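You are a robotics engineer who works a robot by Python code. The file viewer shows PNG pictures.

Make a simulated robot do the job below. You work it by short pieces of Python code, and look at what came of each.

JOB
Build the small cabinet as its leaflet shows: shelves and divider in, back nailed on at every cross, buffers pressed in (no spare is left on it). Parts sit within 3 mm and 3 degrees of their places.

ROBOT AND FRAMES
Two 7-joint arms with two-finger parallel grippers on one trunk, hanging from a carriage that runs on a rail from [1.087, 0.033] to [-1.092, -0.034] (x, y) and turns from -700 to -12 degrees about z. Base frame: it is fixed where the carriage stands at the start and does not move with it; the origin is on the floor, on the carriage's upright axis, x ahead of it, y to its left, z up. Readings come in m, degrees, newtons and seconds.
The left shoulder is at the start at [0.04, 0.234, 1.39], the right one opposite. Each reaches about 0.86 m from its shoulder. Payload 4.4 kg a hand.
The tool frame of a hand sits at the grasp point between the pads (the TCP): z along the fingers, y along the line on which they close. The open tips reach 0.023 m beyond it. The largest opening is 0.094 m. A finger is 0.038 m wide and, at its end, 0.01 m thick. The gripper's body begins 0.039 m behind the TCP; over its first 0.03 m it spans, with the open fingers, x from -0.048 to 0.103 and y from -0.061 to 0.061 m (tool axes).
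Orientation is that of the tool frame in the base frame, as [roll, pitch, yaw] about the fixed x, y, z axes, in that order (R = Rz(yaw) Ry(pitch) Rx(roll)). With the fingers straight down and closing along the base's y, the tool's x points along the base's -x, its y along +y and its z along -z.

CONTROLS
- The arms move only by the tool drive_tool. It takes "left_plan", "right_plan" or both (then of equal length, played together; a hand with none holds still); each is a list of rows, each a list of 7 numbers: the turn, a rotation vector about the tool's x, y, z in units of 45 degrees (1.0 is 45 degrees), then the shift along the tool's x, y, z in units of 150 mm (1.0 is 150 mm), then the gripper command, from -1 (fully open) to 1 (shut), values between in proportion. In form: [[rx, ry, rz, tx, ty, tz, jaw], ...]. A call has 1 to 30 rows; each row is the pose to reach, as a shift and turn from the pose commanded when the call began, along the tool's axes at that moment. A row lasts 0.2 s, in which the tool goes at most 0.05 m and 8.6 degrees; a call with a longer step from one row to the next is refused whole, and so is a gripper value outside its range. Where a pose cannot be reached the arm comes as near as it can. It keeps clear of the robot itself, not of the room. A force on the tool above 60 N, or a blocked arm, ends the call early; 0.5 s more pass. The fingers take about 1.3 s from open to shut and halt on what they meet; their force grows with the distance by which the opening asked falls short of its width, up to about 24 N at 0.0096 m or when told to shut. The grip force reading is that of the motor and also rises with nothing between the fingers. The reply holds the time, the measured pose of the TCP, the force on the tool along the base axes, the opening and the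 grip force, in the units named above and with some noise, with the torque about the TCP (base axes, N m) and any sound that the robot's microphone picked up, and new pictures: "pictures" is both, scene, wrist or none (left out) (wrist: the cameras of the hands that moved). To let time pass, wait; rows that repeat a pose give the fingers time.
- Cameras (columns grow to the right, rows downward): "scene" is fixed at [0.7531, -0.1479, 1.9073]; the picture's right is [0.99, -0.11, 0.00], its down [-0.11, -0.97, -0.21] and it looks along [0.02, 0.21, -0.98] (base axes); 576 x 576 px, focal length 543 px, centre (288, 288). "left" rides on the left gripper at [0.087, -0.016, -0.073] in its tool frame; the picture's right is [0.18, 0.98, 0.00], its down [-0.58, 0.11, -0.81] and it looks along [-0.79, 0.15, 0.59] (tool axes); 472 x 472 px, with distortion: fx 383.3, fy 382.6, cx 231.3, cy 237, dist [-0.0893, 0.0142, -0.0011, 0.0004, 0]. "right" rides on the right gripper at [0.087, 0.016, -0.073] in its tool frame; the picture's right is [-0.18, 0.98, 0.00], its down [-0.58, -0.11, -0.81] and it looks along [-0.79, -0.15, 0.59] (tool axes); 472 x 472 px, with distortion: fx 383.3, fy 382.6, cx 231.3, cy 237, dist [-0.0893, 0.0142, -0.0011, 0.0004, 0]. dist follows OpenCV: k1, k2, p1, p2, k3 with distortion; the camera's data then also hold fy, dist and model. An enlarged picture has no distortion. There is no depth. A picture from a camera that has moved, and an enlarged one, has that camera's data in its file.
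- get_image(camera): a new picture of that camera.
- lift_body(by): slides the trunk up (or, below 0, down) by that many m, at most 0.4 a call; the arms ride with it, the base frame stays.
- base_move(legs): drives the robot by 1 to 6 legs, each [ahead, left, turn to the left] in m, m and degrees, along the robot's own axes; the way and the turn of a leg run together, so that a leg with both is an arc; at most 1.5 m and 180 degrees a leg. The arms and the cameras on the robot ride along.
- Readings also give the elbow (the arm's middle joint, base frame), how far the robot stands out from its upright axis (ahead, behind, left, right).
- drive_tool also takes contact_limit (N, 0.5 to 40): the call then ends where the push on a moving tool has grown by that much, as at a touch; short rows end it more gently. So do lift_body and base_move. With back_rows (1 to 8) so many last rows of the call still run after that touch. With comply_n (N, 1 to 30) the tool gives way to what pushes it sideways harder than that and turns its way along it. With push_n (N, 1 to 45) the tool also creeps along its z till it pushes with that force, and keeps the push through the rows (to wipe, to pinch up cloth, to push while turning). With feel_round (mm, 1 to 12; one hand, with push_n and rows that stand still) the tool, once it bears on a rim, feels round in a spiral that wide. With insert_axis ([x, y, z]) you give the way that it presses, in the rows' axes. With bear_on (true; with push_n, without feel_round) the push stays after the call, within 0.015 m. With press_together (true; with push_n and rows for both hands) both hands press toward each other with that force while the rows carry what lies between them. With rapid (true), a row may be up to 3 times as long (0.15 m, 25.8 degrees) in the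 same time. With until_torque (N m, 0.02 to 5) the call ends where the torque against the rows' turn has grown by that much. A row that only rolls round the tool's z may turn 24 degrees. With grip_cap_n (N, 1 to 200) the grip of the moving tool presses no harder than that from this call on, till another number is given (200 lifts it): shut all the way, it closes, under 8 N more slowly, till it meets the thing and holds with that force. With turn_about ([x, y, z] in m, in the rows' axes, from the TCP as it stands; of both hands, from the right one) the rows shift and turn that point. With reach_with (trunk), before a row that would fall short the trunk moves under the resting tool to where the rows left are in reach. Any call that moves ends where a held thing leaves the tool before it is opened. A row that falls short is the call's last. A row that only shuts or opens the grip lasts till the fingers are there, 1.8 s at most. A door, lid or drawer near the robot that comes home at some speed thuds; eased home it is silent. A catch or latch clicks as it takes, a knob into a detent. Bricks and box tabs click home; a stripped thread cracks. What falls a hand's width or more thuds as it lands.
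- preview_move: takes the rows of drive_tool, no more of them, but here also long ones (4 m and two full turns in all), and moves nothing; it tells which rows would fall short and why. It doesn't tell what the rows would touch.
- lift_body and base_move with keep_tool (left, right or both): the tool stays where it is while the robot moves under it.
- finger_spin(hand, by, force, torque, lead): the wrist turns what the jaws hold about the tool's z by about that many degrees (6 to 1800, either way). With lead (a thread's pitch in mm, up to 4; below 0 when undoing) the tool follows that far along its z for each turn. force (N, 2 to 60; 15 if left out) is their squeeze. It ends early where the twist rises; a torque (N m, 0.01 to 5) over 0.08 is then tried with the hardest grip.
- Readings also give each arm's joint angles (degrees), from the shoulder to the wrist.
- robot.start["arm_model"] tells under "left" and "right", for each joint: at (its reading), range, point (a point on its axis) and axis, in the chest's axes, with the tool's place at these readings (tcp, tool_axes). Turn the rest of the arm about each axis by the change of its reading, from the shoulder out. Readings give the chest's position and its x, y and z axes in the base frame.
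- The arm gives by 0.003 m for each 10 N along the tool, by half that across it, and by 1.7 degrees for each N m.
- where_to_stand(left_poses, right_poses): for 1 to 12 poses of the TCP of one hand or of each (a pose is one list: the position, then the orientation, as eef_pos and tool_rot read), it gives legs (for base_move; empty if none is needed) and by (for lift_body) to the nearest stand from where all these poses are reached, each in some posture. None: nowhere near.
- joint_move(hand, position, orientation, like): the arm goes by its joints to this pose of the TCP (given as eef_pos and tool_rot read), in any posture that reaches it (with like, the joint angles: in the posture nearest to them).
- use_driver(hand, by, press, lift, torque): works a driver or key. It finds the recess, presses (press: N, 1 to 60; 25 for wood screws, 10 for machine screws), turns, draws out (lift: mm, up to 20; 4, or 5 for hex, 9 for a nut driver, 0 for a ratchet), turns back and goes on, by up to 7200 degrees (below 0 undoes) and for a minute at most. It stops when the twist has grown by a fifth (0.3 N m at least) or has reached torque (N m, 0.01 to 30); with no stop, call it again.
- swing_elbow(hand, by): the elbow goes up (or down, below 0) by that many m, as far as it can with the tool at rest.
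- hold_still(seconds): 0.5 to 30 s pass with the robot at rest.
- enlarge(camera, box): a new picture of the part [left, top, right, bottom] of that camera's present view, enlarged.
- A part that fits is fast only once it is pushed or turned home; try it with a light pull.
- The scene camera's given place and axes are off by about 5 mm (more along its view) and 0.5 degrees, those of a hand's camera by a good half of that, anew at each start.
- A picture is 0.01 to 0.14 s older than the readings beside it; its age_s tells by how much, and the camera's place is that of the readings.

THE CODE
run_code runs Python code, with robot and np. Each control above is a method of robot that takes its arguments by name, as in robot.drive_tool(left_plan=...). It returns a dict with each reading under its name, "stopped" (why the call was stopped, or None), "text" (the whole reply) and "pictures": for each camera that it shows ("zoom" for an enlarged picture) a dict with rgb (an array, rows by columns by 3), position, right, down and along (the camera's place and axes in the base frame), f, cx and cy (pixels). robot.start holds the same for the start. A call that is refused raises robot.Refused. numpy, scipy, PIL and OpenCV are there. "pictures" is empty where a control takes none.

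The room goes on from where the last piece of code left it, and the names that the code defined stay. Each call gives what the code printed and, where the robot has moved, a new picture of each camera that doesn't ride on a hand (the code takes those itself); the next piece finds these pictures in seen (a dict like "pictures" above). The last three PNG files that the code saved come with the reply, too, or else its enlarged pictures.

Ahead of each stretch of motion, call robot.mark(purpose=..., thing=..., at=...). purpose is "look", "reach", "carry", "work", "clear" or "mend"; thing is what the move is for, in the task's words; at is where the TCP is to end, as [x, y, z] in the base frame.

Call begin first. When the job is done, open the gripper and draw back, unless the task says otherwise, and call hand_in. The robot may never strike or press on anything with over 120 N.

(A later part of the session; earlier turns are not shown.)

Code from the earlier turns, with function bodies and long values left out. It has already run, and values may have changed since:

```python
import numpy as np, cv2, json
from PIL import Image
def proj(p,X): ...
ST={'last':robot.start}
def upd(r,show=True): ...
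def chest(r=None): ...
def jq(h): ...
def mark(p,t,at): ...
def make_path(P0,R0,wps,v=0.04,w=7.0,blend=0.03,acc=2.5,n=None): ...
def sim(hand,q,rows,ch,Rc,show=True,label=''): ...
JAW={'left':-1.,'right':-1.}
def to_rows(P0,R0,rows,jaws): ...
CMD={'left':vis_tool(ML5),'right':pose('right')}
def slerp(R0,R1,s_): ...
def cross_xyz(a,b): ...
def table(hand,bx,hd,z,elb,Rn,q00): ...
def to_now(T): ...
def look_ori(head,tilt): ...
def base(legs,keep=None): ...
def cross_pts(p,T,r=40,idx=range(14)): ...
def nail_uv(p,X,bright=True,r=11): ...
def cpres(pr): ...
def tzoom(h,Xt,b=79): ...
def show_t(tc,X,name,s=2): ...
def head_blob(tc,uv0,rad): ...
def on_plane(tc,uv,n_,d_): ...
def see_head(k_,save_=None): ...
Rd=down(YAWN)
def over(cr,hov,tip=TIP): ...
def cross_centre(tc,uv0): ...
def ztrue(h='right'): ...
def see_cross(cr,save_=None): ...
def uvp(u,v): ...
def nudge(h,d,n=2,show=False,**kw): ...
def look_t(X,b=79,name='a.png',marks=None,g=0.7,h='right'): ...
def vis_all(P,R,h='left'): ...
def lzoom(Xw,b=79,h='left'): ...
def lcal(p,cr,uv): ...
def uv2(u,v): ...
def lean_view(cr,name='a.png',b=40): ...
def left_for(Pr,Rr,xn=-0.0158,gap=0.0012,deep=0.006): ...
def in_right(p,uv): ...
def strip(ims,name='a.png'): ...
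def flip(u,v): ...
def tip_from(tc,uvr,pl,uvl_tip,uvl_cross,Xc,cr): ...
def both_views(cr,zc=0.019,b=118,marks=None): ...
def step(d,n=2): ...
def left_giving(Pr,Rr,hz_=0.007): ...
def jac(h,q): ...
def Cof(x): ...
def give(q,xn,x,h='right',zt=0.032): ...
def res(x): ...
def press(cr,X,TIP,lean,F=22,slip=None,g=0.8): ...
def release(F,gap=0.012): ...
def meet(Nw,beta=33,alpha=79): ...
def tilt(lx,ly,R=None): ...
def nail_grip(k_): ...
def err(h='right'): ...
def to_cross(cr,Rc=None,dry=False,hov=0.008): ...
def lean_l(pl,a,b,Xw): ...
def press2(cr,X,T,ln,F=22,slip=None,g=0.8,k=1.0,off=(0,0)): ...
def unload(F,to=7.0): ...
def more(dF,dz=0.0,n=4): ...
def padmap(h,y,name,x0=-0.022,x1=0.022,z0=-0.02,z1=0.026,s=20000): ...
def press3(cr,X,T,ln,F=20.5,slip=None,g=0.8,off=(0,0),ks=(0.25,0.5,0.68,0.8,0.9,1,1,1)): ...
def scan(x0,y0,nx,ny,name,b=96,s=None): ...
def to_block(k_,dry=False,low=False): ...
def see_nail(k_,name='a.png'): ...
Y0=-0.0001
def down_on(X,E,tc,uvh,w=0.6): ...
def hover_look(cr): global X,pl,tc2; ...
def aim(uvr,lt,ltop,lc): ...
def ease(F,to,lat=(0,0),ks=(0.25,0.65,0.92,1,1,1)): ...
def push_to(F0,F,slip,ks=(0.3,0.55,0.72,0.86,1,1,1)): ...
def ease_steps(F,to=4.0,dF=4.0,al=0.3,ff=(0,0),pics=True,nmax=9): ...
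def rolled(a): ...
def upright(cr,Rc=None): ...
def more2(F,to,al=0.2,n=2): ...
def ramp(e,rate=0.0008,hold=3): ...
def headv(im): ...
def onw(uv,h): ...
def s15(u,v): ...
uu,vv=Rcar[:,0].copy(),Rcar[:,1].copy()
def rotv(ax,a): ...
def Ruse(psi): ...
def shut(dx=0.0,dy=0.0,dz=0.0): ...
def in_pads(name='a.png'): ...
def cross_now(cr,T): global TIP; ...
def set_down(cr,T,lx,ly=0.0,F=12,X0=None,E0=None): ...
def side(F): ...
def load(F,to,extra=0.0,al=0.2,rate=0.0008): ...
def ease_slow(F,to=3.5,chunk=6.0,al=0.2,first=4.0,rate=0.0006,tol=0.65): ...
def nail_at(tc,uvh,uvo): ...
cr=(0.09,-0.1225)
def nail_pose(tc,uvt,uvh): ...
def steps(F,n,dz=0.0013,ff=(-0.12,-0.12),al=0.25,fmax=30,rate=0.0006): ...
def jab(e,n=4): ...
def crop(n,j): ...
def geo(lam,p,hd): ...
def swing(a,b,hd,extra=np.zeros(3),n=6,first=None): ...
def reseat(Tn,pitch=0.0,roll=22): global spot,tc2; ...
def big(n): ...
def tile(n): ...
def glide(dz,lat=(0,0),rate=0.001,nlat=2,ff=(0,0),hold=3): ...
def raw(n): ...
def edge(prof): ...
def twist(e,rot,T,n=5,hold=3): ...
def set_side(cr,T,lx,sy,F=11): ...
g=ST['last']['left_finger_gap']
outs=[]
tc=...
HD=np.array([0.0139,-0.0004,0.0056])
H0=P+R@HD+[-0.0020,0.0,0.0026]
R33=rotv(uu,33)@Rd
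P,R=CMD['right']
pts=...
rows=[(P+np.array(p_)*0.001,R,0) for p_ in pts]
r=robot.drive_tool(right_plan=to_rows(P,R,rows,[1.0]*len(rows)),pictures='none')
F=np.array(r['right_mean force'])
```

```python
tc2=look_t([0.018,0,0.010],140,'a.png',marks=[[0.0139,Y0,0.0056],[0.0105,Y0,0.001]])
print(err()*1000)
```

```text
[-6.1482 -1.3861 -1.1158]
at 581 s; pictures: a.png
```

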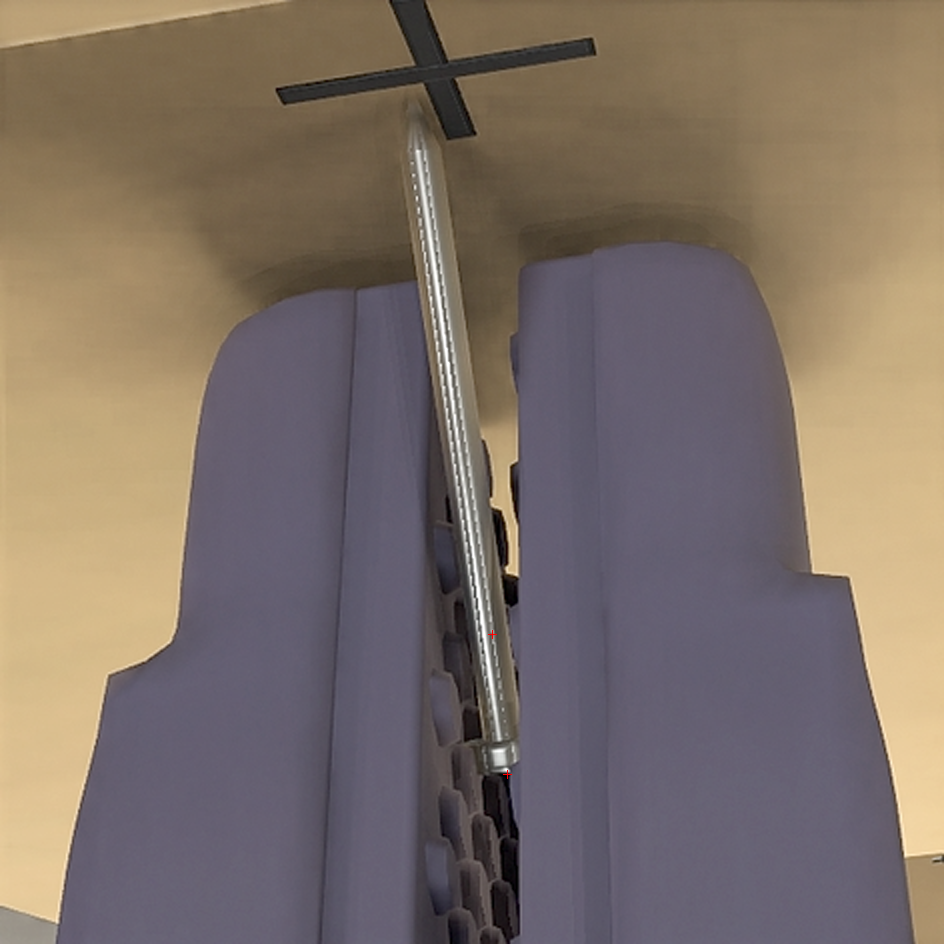

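```python
HD=np.array([0.0101,-0.0004,0.0016]); P,R=CMD['right']; tipw=cross_xyz(*cr)+uu*0.0016+vv*0.0019
g0=tipw+geo(-17,33,HD)[0]; off0=P-g0; print('cmd - geometry',(off0*1000).round(1))
off1=np.array([-0.0004,0.0008,-0.0015]); rows=[]
for i,s in enumerate((1-np.cos(np.pi*np.arange(1,9)/8))/2):
    g,Ri=geo(-17+19*s,33*(1-s),HD); w_=min(1,(i+1)/2); rows.append((tipw+g+off0*(1-w_)+off1*w_,Ri,0))
rows+=[rows[-1]]*2
mark('mend','nail',rows[-1][0])
r=robot.drive_tool(right_plan=to_rows(P,R,rows,[1.0]*len(rows)),pictures='none'); upd(r,False); CMD['right']=rows[-1][:2]
F=np.array(r['right_mean force']); print(F,r['right_eef_pos'],r['right_tool_rot'],r['stopped'])
tc2=look_t([0.012,0,0.014],118,'a.png',marks=[[0.0101,Y0,0.0016],[0.0101,Y0,0.0278]]); pl=lean_view(cr,'b.png',30)
```

```text
cmd - geometry [-2.8 -3.5 -4.5]
[-0.21  0.05 -0.15] [0.9325, 0.0011, 0.9106] [180.0, 0.1, -88.2] None
at 583 s; pictures: scene, a.png, b.png
```

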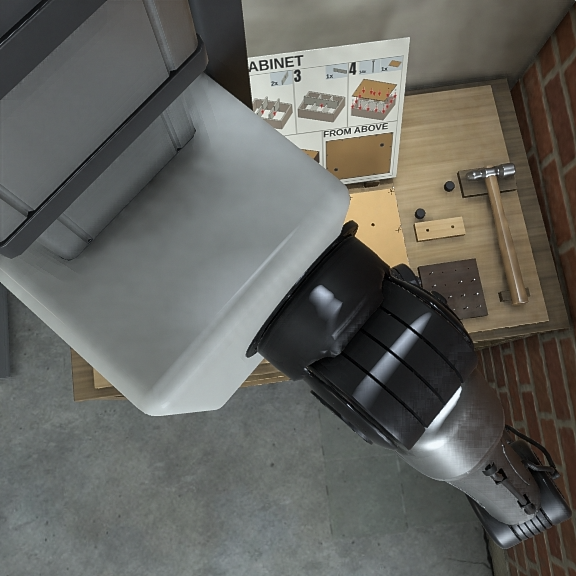

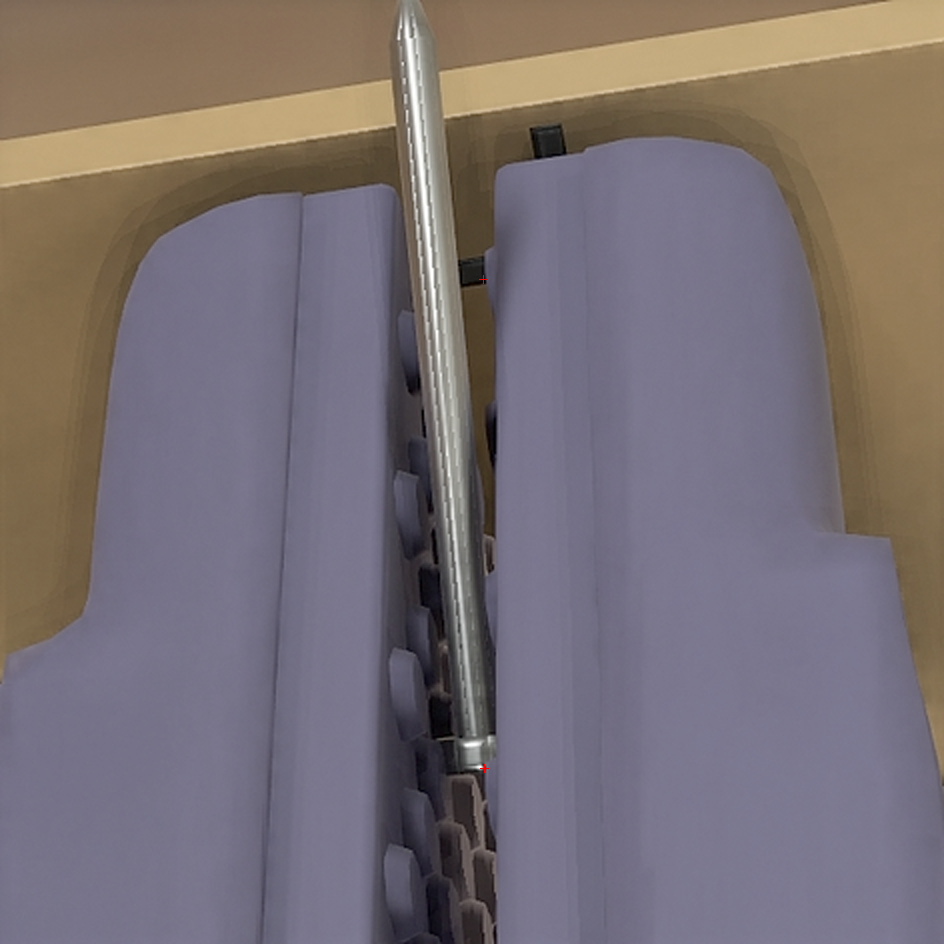

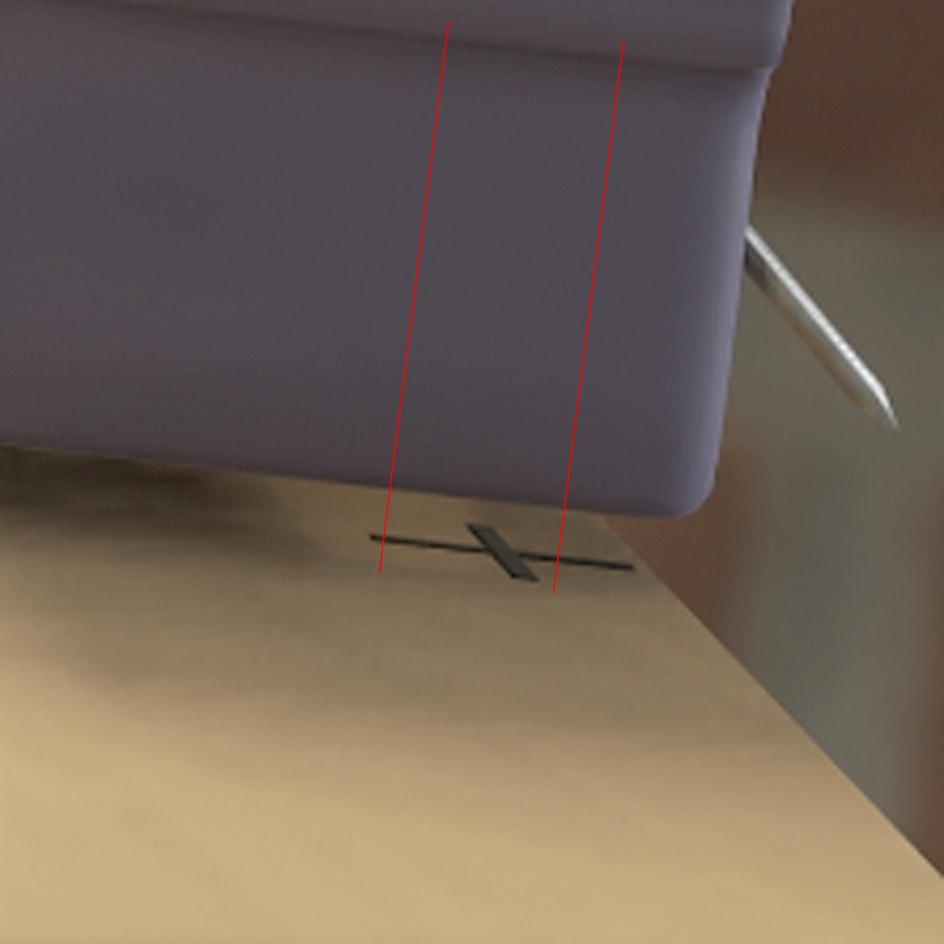

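```python
HD=np.array([0.0104,-0.0004,0.0013]); P,R=CMD['right']; tipw=cross_xyz(*cr)+vv*0.012
g,R45=geo(0,45,HD); P45=tipw+g
mark('mend','nail',P45)
rows=make_path(P,R,[(P+[0,0.002,0.008],slerp(R,R45,0.15)),(P45+[0,0,0.007],R45)],0.02,7.5,0.003)+[(P45+[0,0,0.003],R45,0),(P45+[0,0,0.0005],R45,0),(P45+[0,-0.0006,-0.0012],R45,0)]+[(P45+[0,-0.0018,-0.0028],R45,0)]*4
sim('right',jq('right'),rows,*chest(),label='sim')
r=robot.drive_tool(right_plan=to_rows(P,R,rows,[1.0]*len(rows)),pictures='none'); upd(r,False); CMD['right']=rows[-1][:2]
F=np.array(r['right_mean force']); print(F,r['right_eef_pos'],r['right_tool_rot'],r['stopped'],'err world',R45@err()*1000)
tc2=look_t([0.018,0,0.010],140,'a.png',marks=[HD]); pl=lean_view((0.09,-0.1105),'b.png',40)
```

```text
sim 16 rows q [-18.  49. -50. 106.  -6. -13.  26.] elb [ 0.964 -0.362  1.234] err 0.0 0.0 margin 30.0 j 4 {'carcass': (0.043, 'body')}
[-0.51  1.21  9.09] [0.9308, 0.0069, 0.9189] [179.8, 45.2, -88.1] None err world [ 1.0983 -0.5417  2.476 ]
at 586 s; pictures: scene, a.png, b.png
```

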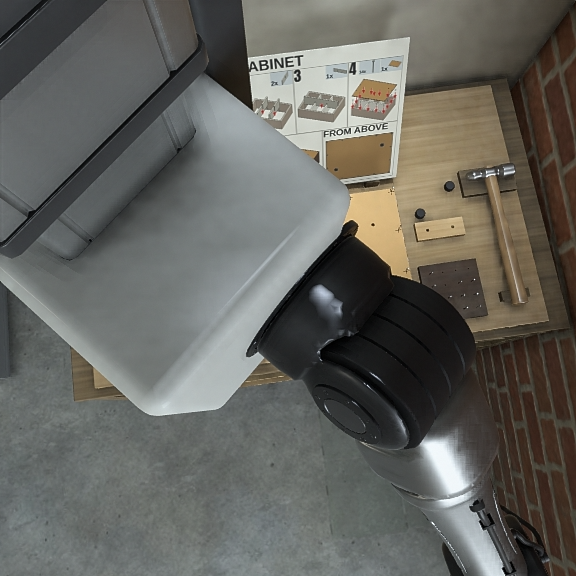

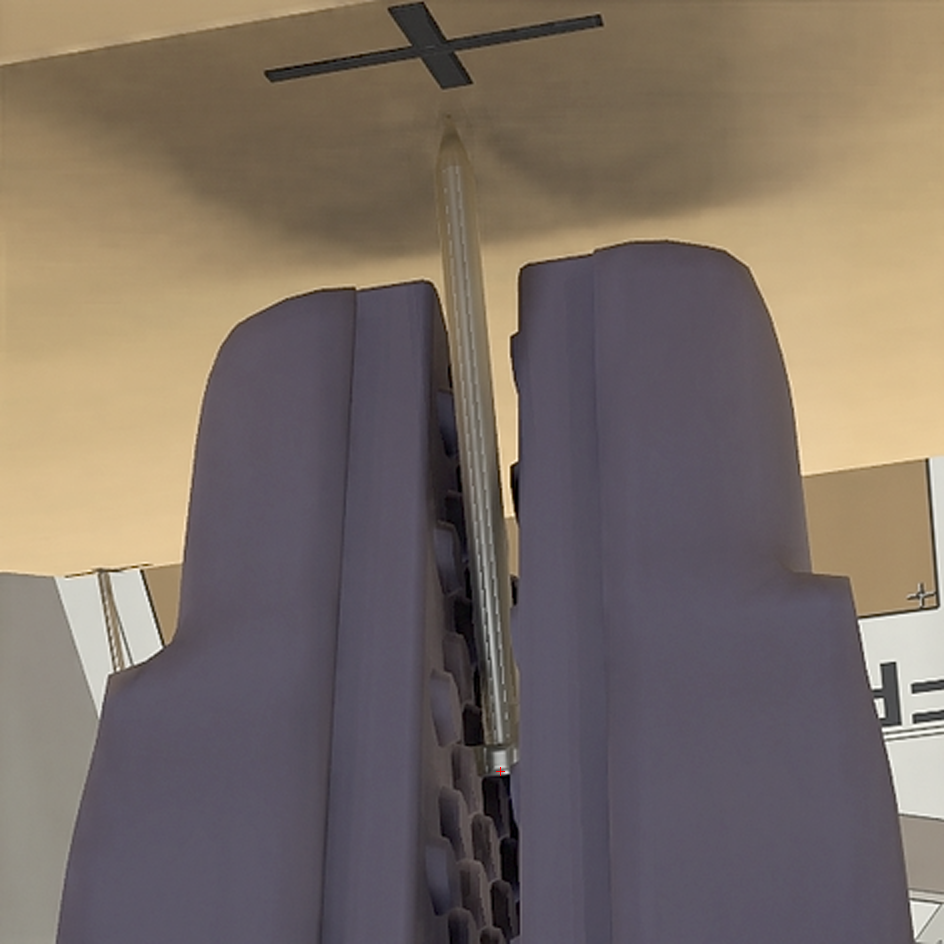

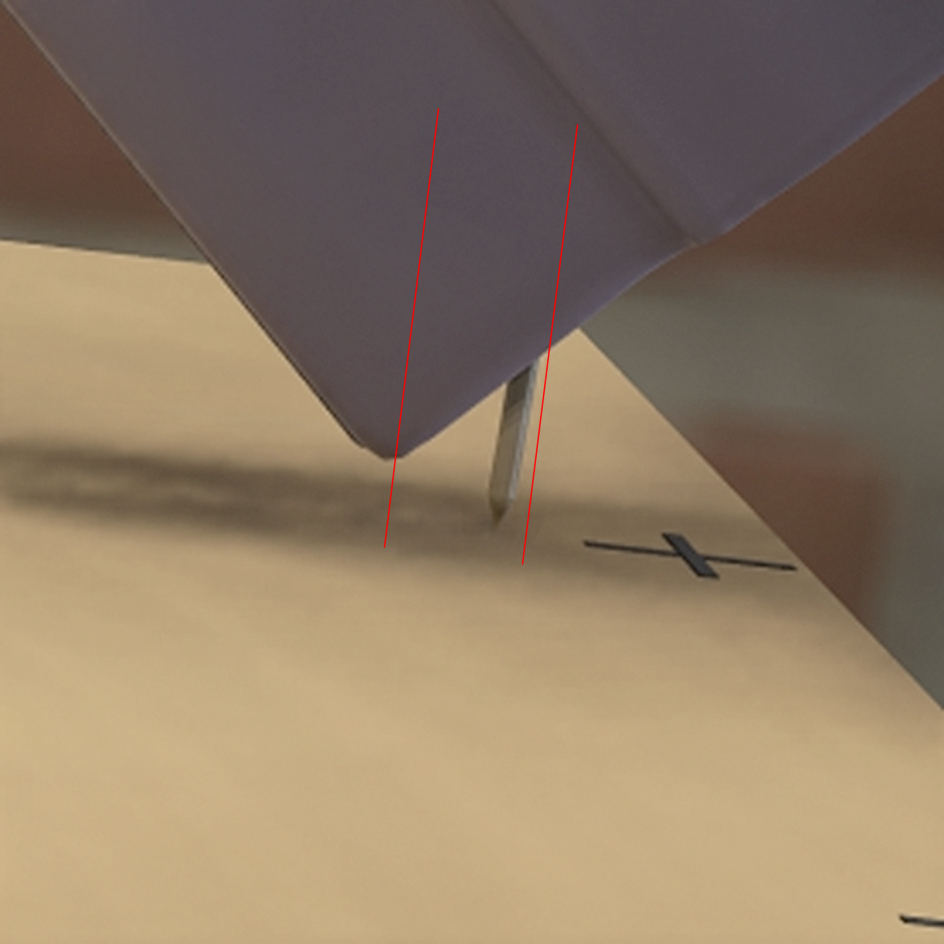

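```python
P,R=CMD['right']; H0=P+R@HD; rows=[]
for i,s in enumerate((1-np.cos(np.pi*np.arange(1,11)/10))/2):
    Ri=slerp(R,Rd,s); rows.append((H0-Ri@HD+np.array([0,-0.0015,-0.0004])*min(1,(i+1)/3)+np.array([0,0.0015,0])*s,Ri,0))
rows+=[rows[-1]]*2
mark('mend','nail',rows[-1][0])
r=robot.drive_tool(right_plan=to_rows(P,R,rows,[1.0]*len(rows)),pictures='none'); upd(r,False); CMD['right']=rows[-1][:2]
F=np.array(r['right_mean force']); print(F,r['right_eef_pos'],r['right_tool_rot'],r['stopped'])
tc2=look_t([0.012,0,0.014],118,'a.png',marks=[[0.0104,Y0,0.0013],[0.0104,Y0,0.0275]]); pl=lean_view((0.09,-0.1105),'b.png',30)
```

```text
[0.02 1.87 4.27] [0.9301, 0.0118, 0.9108] [-179.9, 0.2, -88.2] None
at 589 s; pictures: scene, a.png, b.png
```

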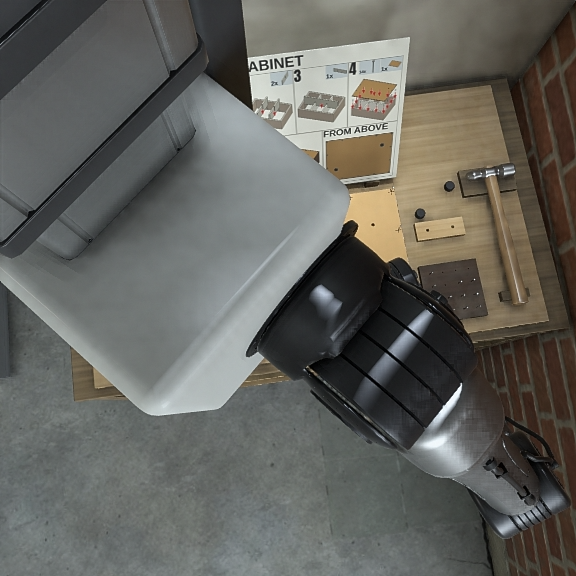

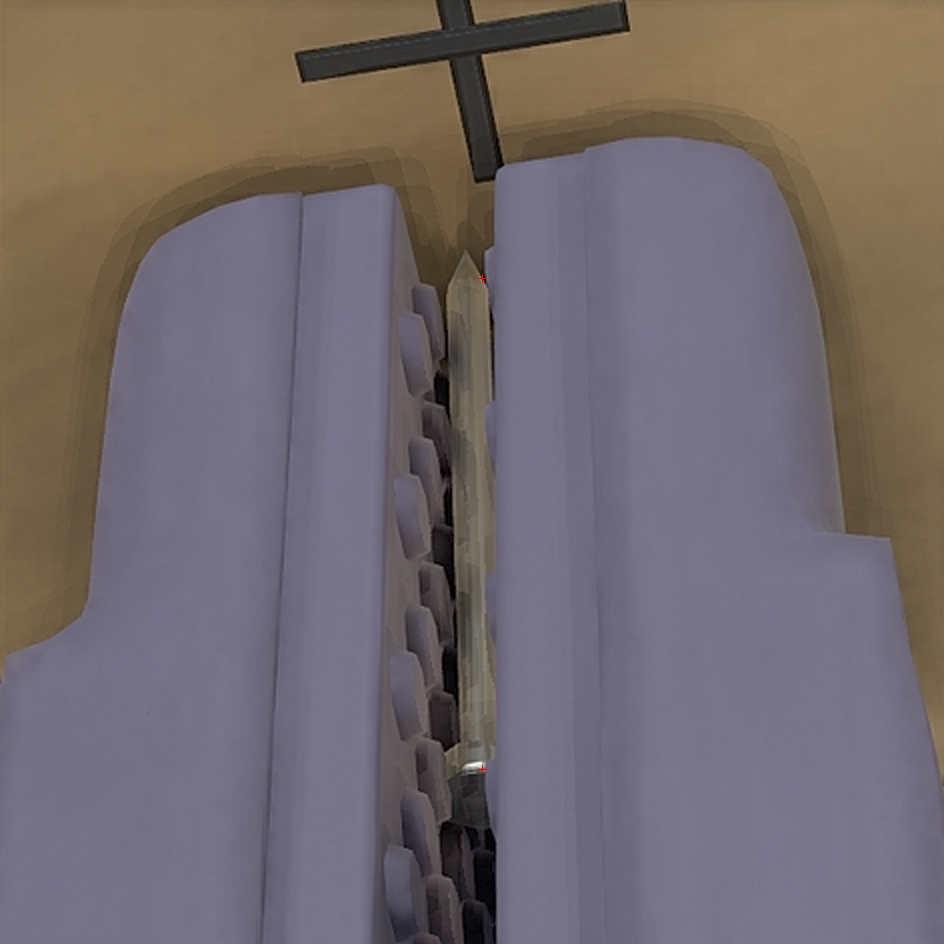

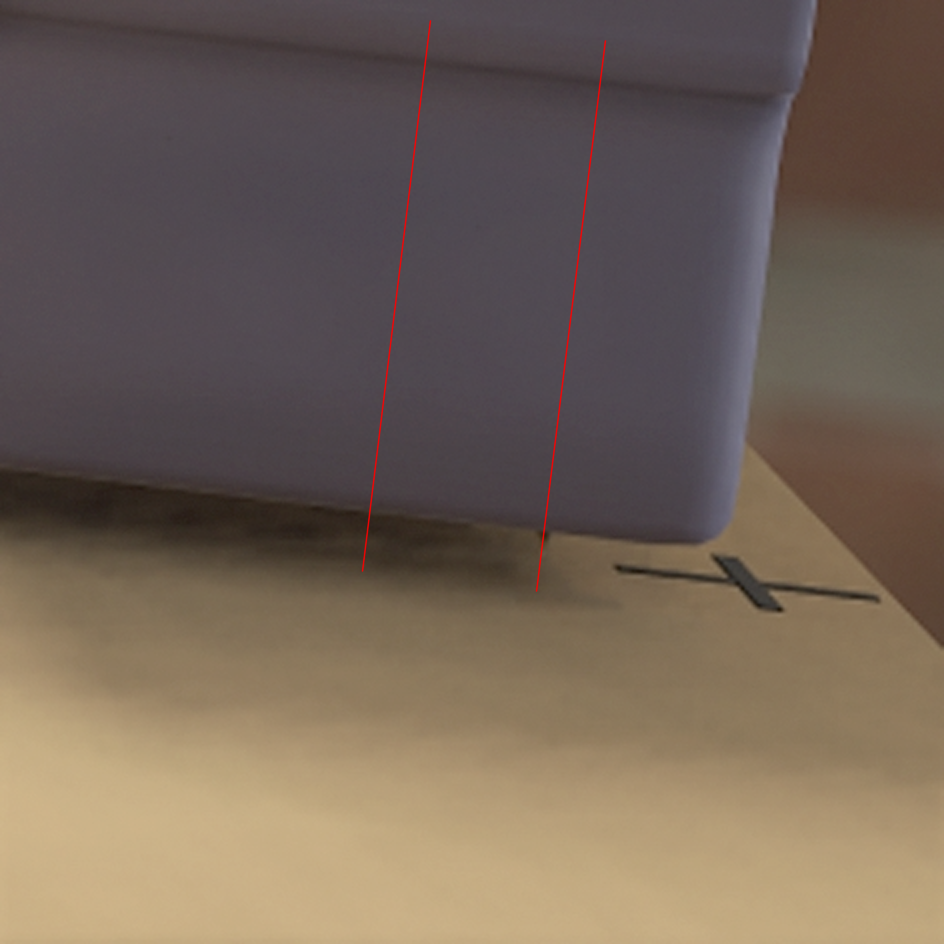

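```python
nail_pose(tc2,(465,252),(478,798))
```

```text
tip [12.6 -0.4 26.3] head [10.1 -0.3  0.2]
tip [13.2 -0.3 25.6] head [10.9 -0.2 -0.5]
tip [13.7 -0.2 24.9] head [11.7 -0.  -1.2]
at 589 s; pictures: none, as the robot has not moved
```

```python
reseat(np.array([0.0132,-0.001,0.0342]),3.5,22)
```

```text
err [0.5 0.2 1.5] height error -1.4 [0.1, 0.2, 0.1] None
at 591 s; pictures: scene, a.png, b.png
```

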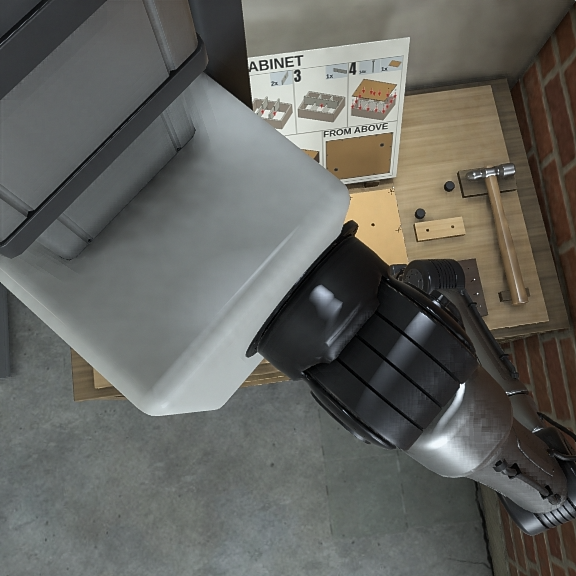

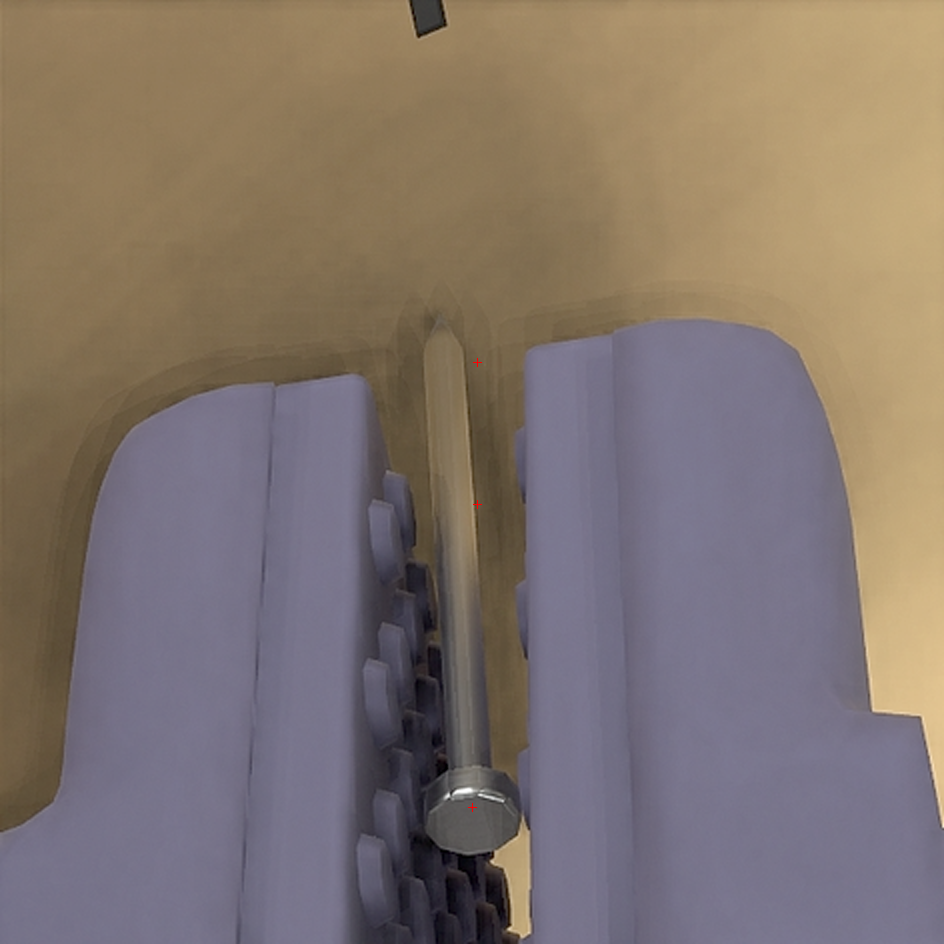

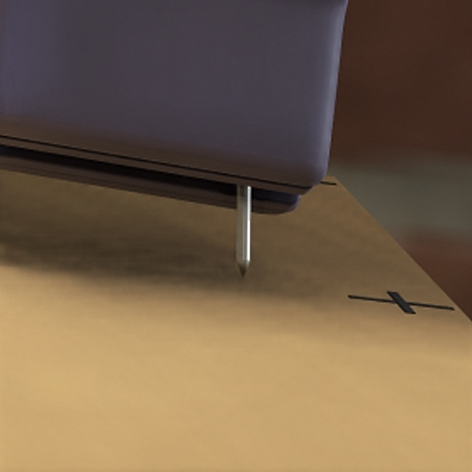

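```python
nail_pose(tc2,(440,318),(472,822))
```

```text
tip [13.  -1.3 33.6] head [10.4 -0.5  7.5]
tip [13.5 -1.2 32.9] head [11.2 -0.3  6.8]
tip [14.1 -1.1 32.1] head [11.9 -0.2  6. ]
at 591 s; pictures: none, as the robot has not moved
```

```python
P,R=CMD['right']; d=np.array([-0.0001,0,-0.0012])
r=robot.drive_tool(right_plan=[[0,0,0,*(d/0.15),JAW['right']],[0,0,0,*(d/0.15),1],[0,0,0,*(d/0.15),1]],grip_cap_n=200,pictures='none'); upd(r,False); JAW['right']=1.0; CMD['right']=(P+R@d,R); print(r['right_finger_gap'])
TIP=np.array([0.0133,-0.0005,0.0343]); upright(cr); hover_look(cr)
```

```text
0.0022
err [-0.  -0.3  0.5] 0.0022
cross in tool [13.5  0.4 40.9] expected [13.3 -1.2 40.9] score 0.82
at 594 s; pictures: scene, b.png, a.png
```

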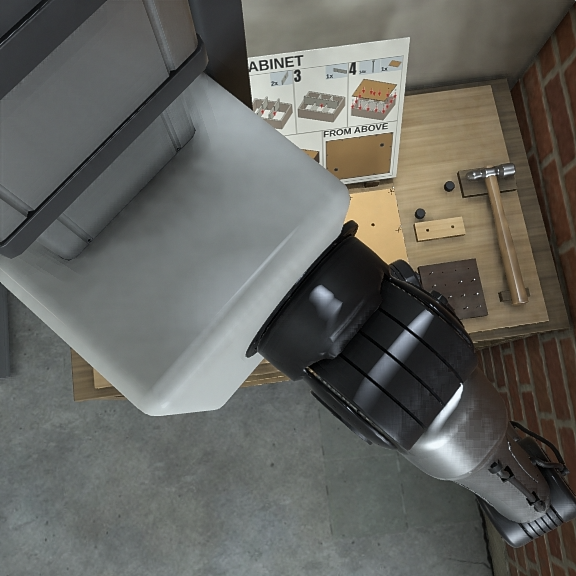

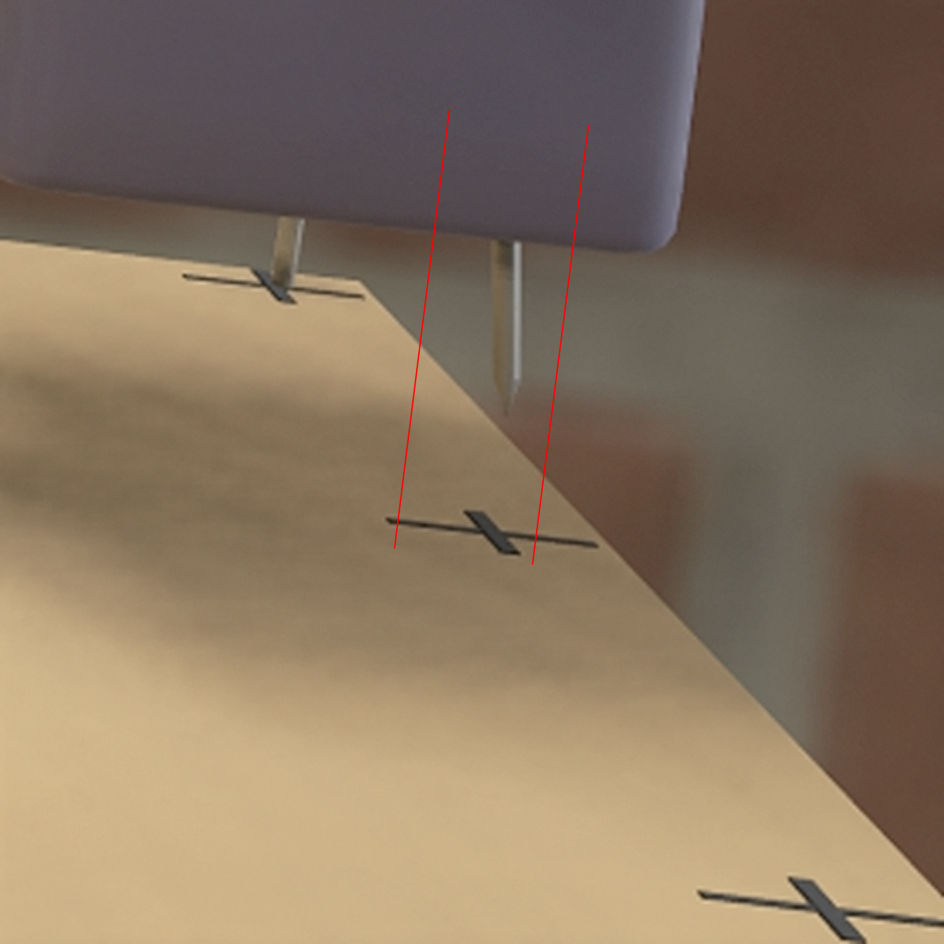

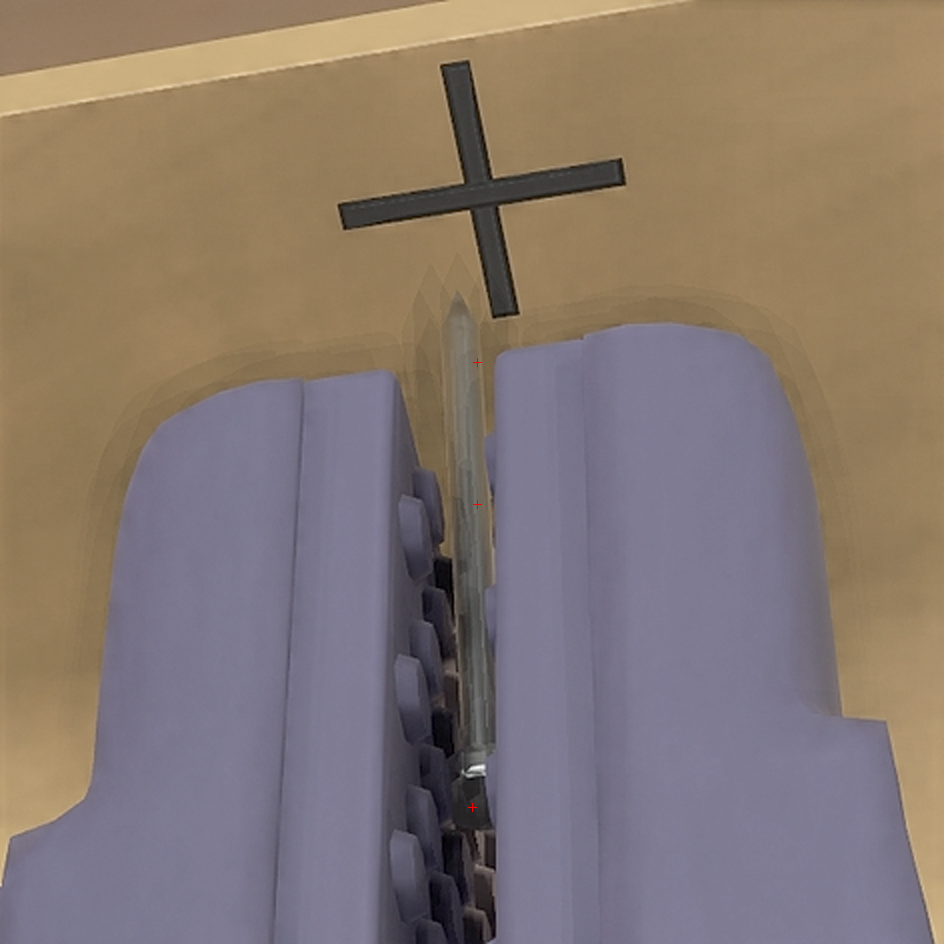

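```python
T_,lx=aim((458,292),(507,416),(507,242),(492,532))
print('head',((T_-0.0262*np.array([np.sin(lx),0,np.cos(lx)]))*1000).round(1))
F,im=set_side(cr,T_,lx,-0.2,F=12); ims=[im]; strip(ims); pl=lean_view(cr,'b.png',30)
```

```text
tip [13.68 -0.49 34.19] cross [13.48  0.42 40.93] lean 7.0
head [10.5 -0.5  8.2]
near: cross-tip (world) [-0.8 -0.  -2.7] err [ 0.9 -0.   0.2] 0.83 [0.1, 0.4, 0.1]
down F [ 0.65  2.01 10.36] head 602
at 597 s; pictures: scene, a.png, b.png
```

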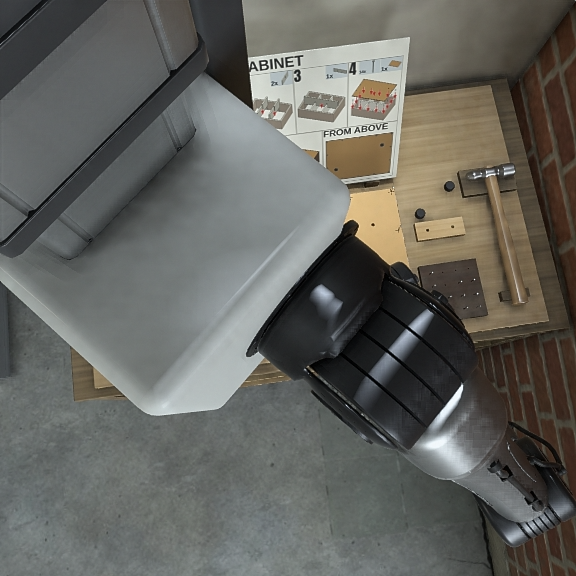

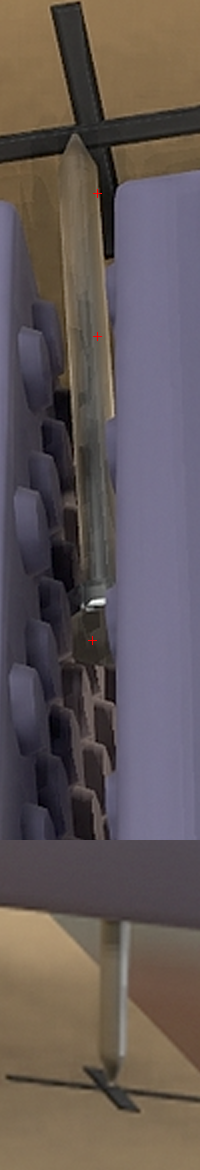

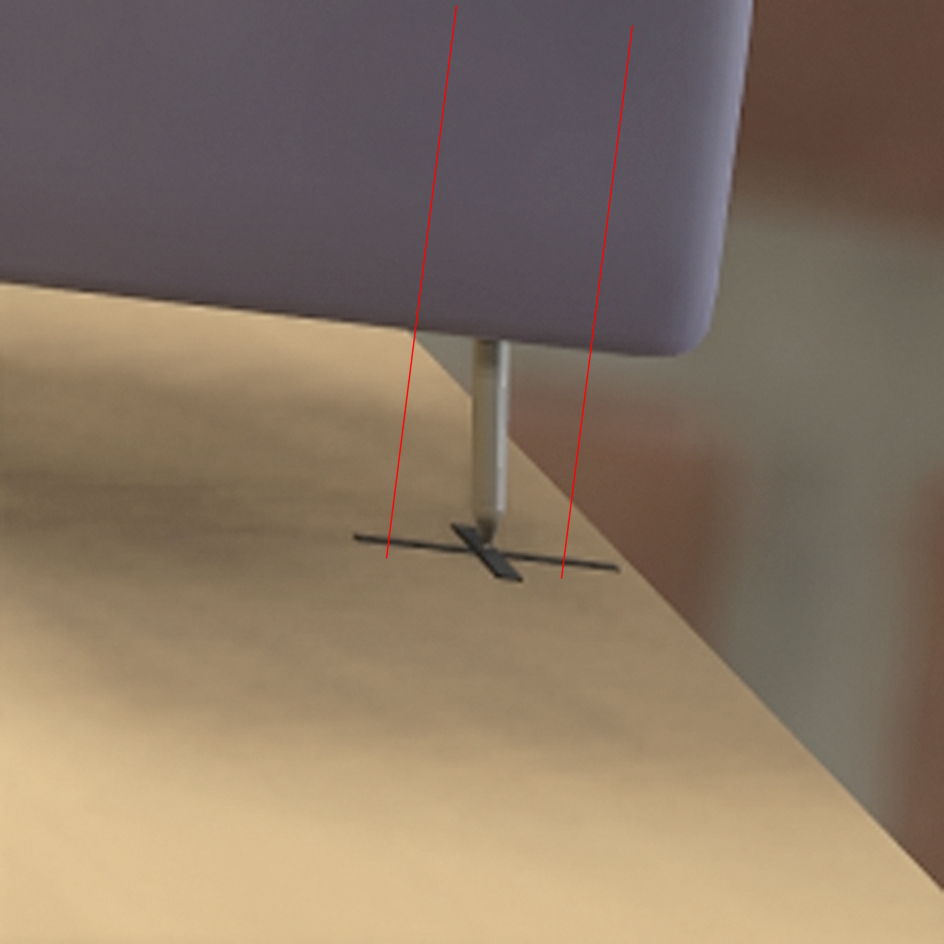

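```python
F=ramp(np.array([0.0001,-0.0018,-0.0022]),rate=0.0008); strip(ims); pl=lean_view(cr,'b.png',30)
```

```text
[ 0.1 -1.8 -2.2] F [-0.19  1.04 15.18] T [-0.16, 0.02, 0.0] z 0.9191 head 616
at 598 s; pictures: scene, a.png, b.png
```

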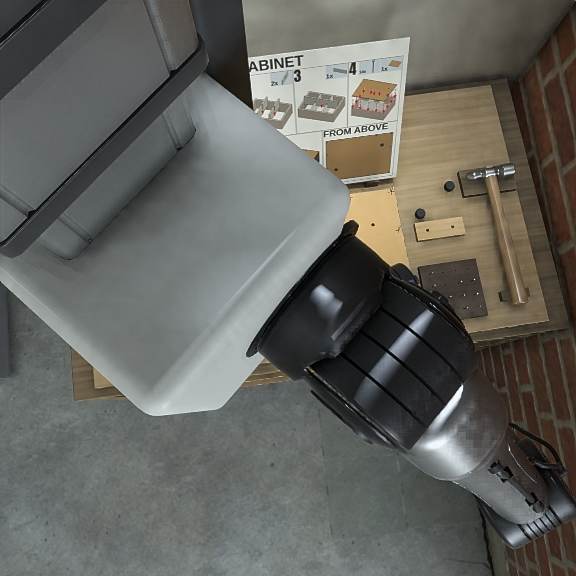

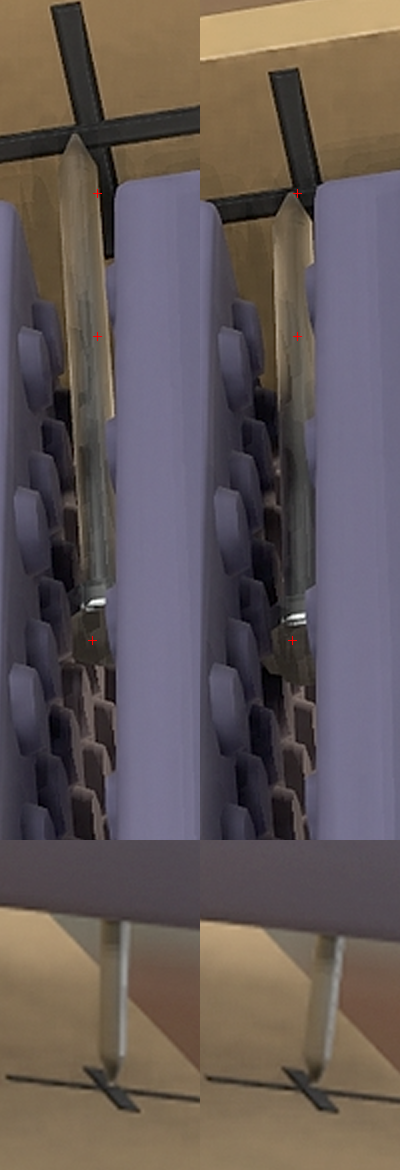

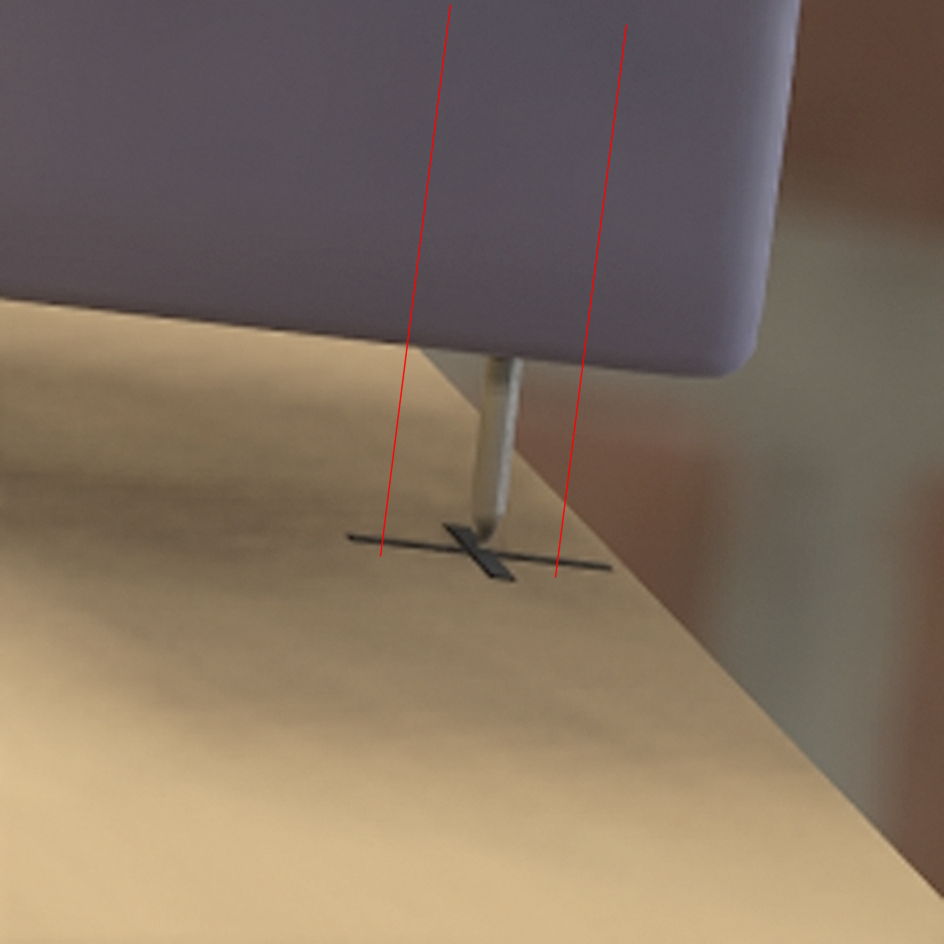

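```python
F=ramp(np.array([0.0,-0.0002,-0.0016]),rate=0.0008)
F=ramp(np.r_[0.25*F[:2]*0.001,-0.0014],rate=0.0007); strip(ims)
```

```text
[ 0.  -0.2 -1.6] F [-0.11  0.6  16.1 ] T [-0.12, -0.02, -0.01] z 0.9173 head 654 
[-0.03  0.15 -1.4 ] F [-0.09  0.78 16.02] T [-0.15, -0.02, -0.01] z 0.9172 head 659
at 601 s; pictures: scene, a.png
```

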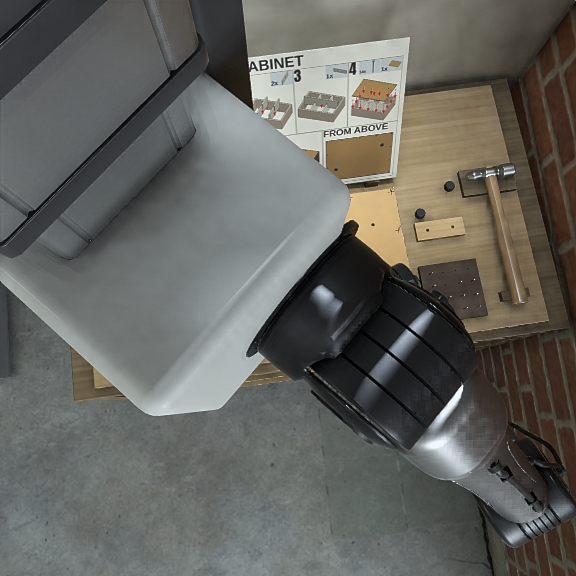

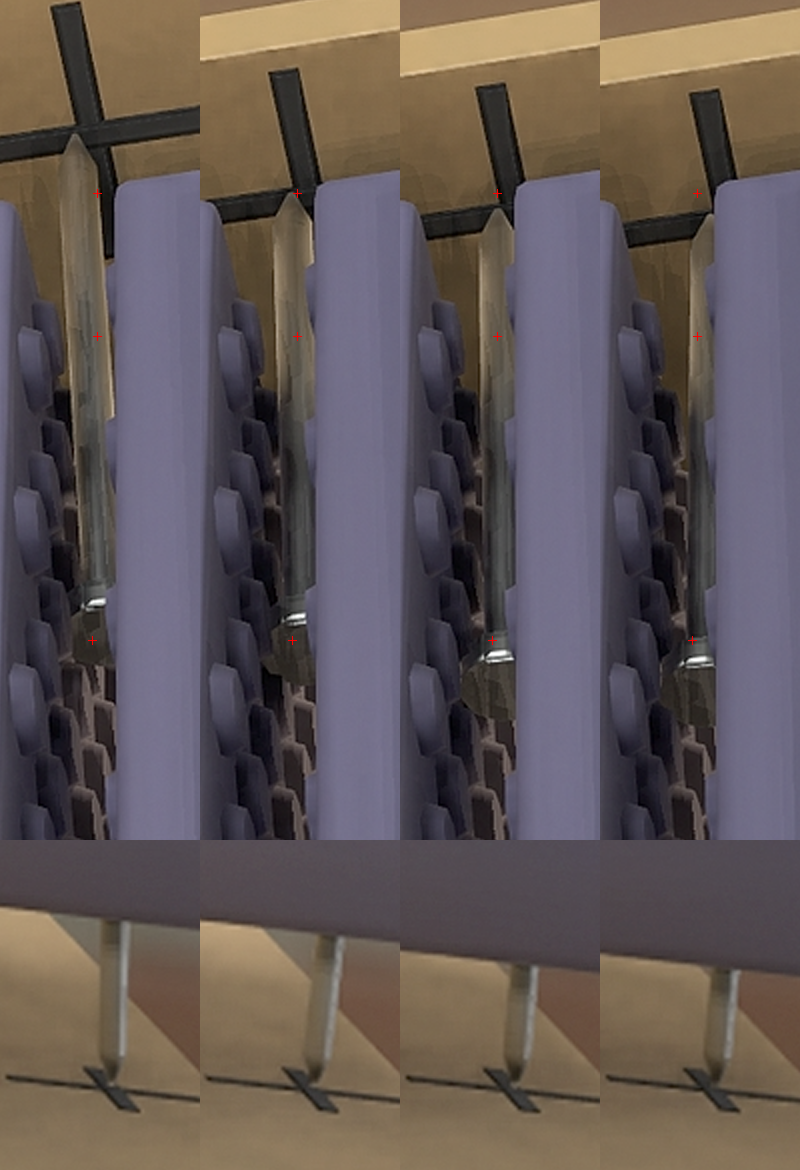

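```python
F=ramp(np.array([-0.0003,0.0,-0.0013]),rate=0.0007); strip(ims[-4:])
```

```text
[-0.3  0.  -1.3] F [-0.06  0.48 18.89] T [-0.23, -0.02, 0.03] z 0.915 head 658
at 602 s; pictures: scene, a.png
```

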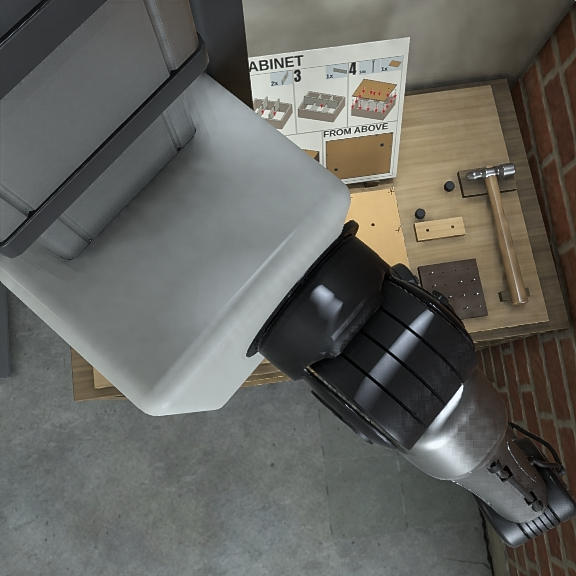

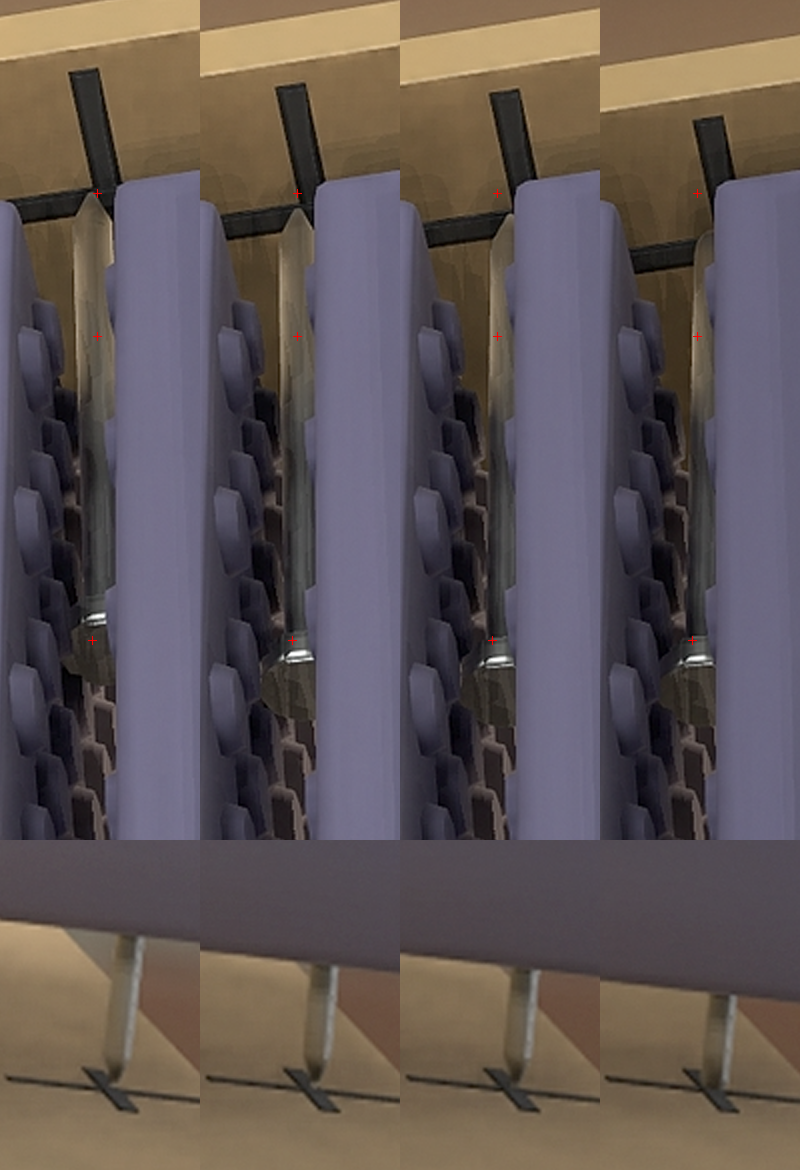

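```python
mark('work','nail',CMD['right'][0]+[0,0,0.003])
F=steps(F,3,dz=0.0014,ff=(-0.08,-0.02),al=0.25,fmax=30,rate=0.0007); strip(ims[-4:])
```

```text
[-0.13  0.09 -1.4 ] F [-0.19 -0.17 15.79] T [-0.14, 0.0, 0.02] z 0.9123 head 731
at 603 s; pictures: scene, a.png
```

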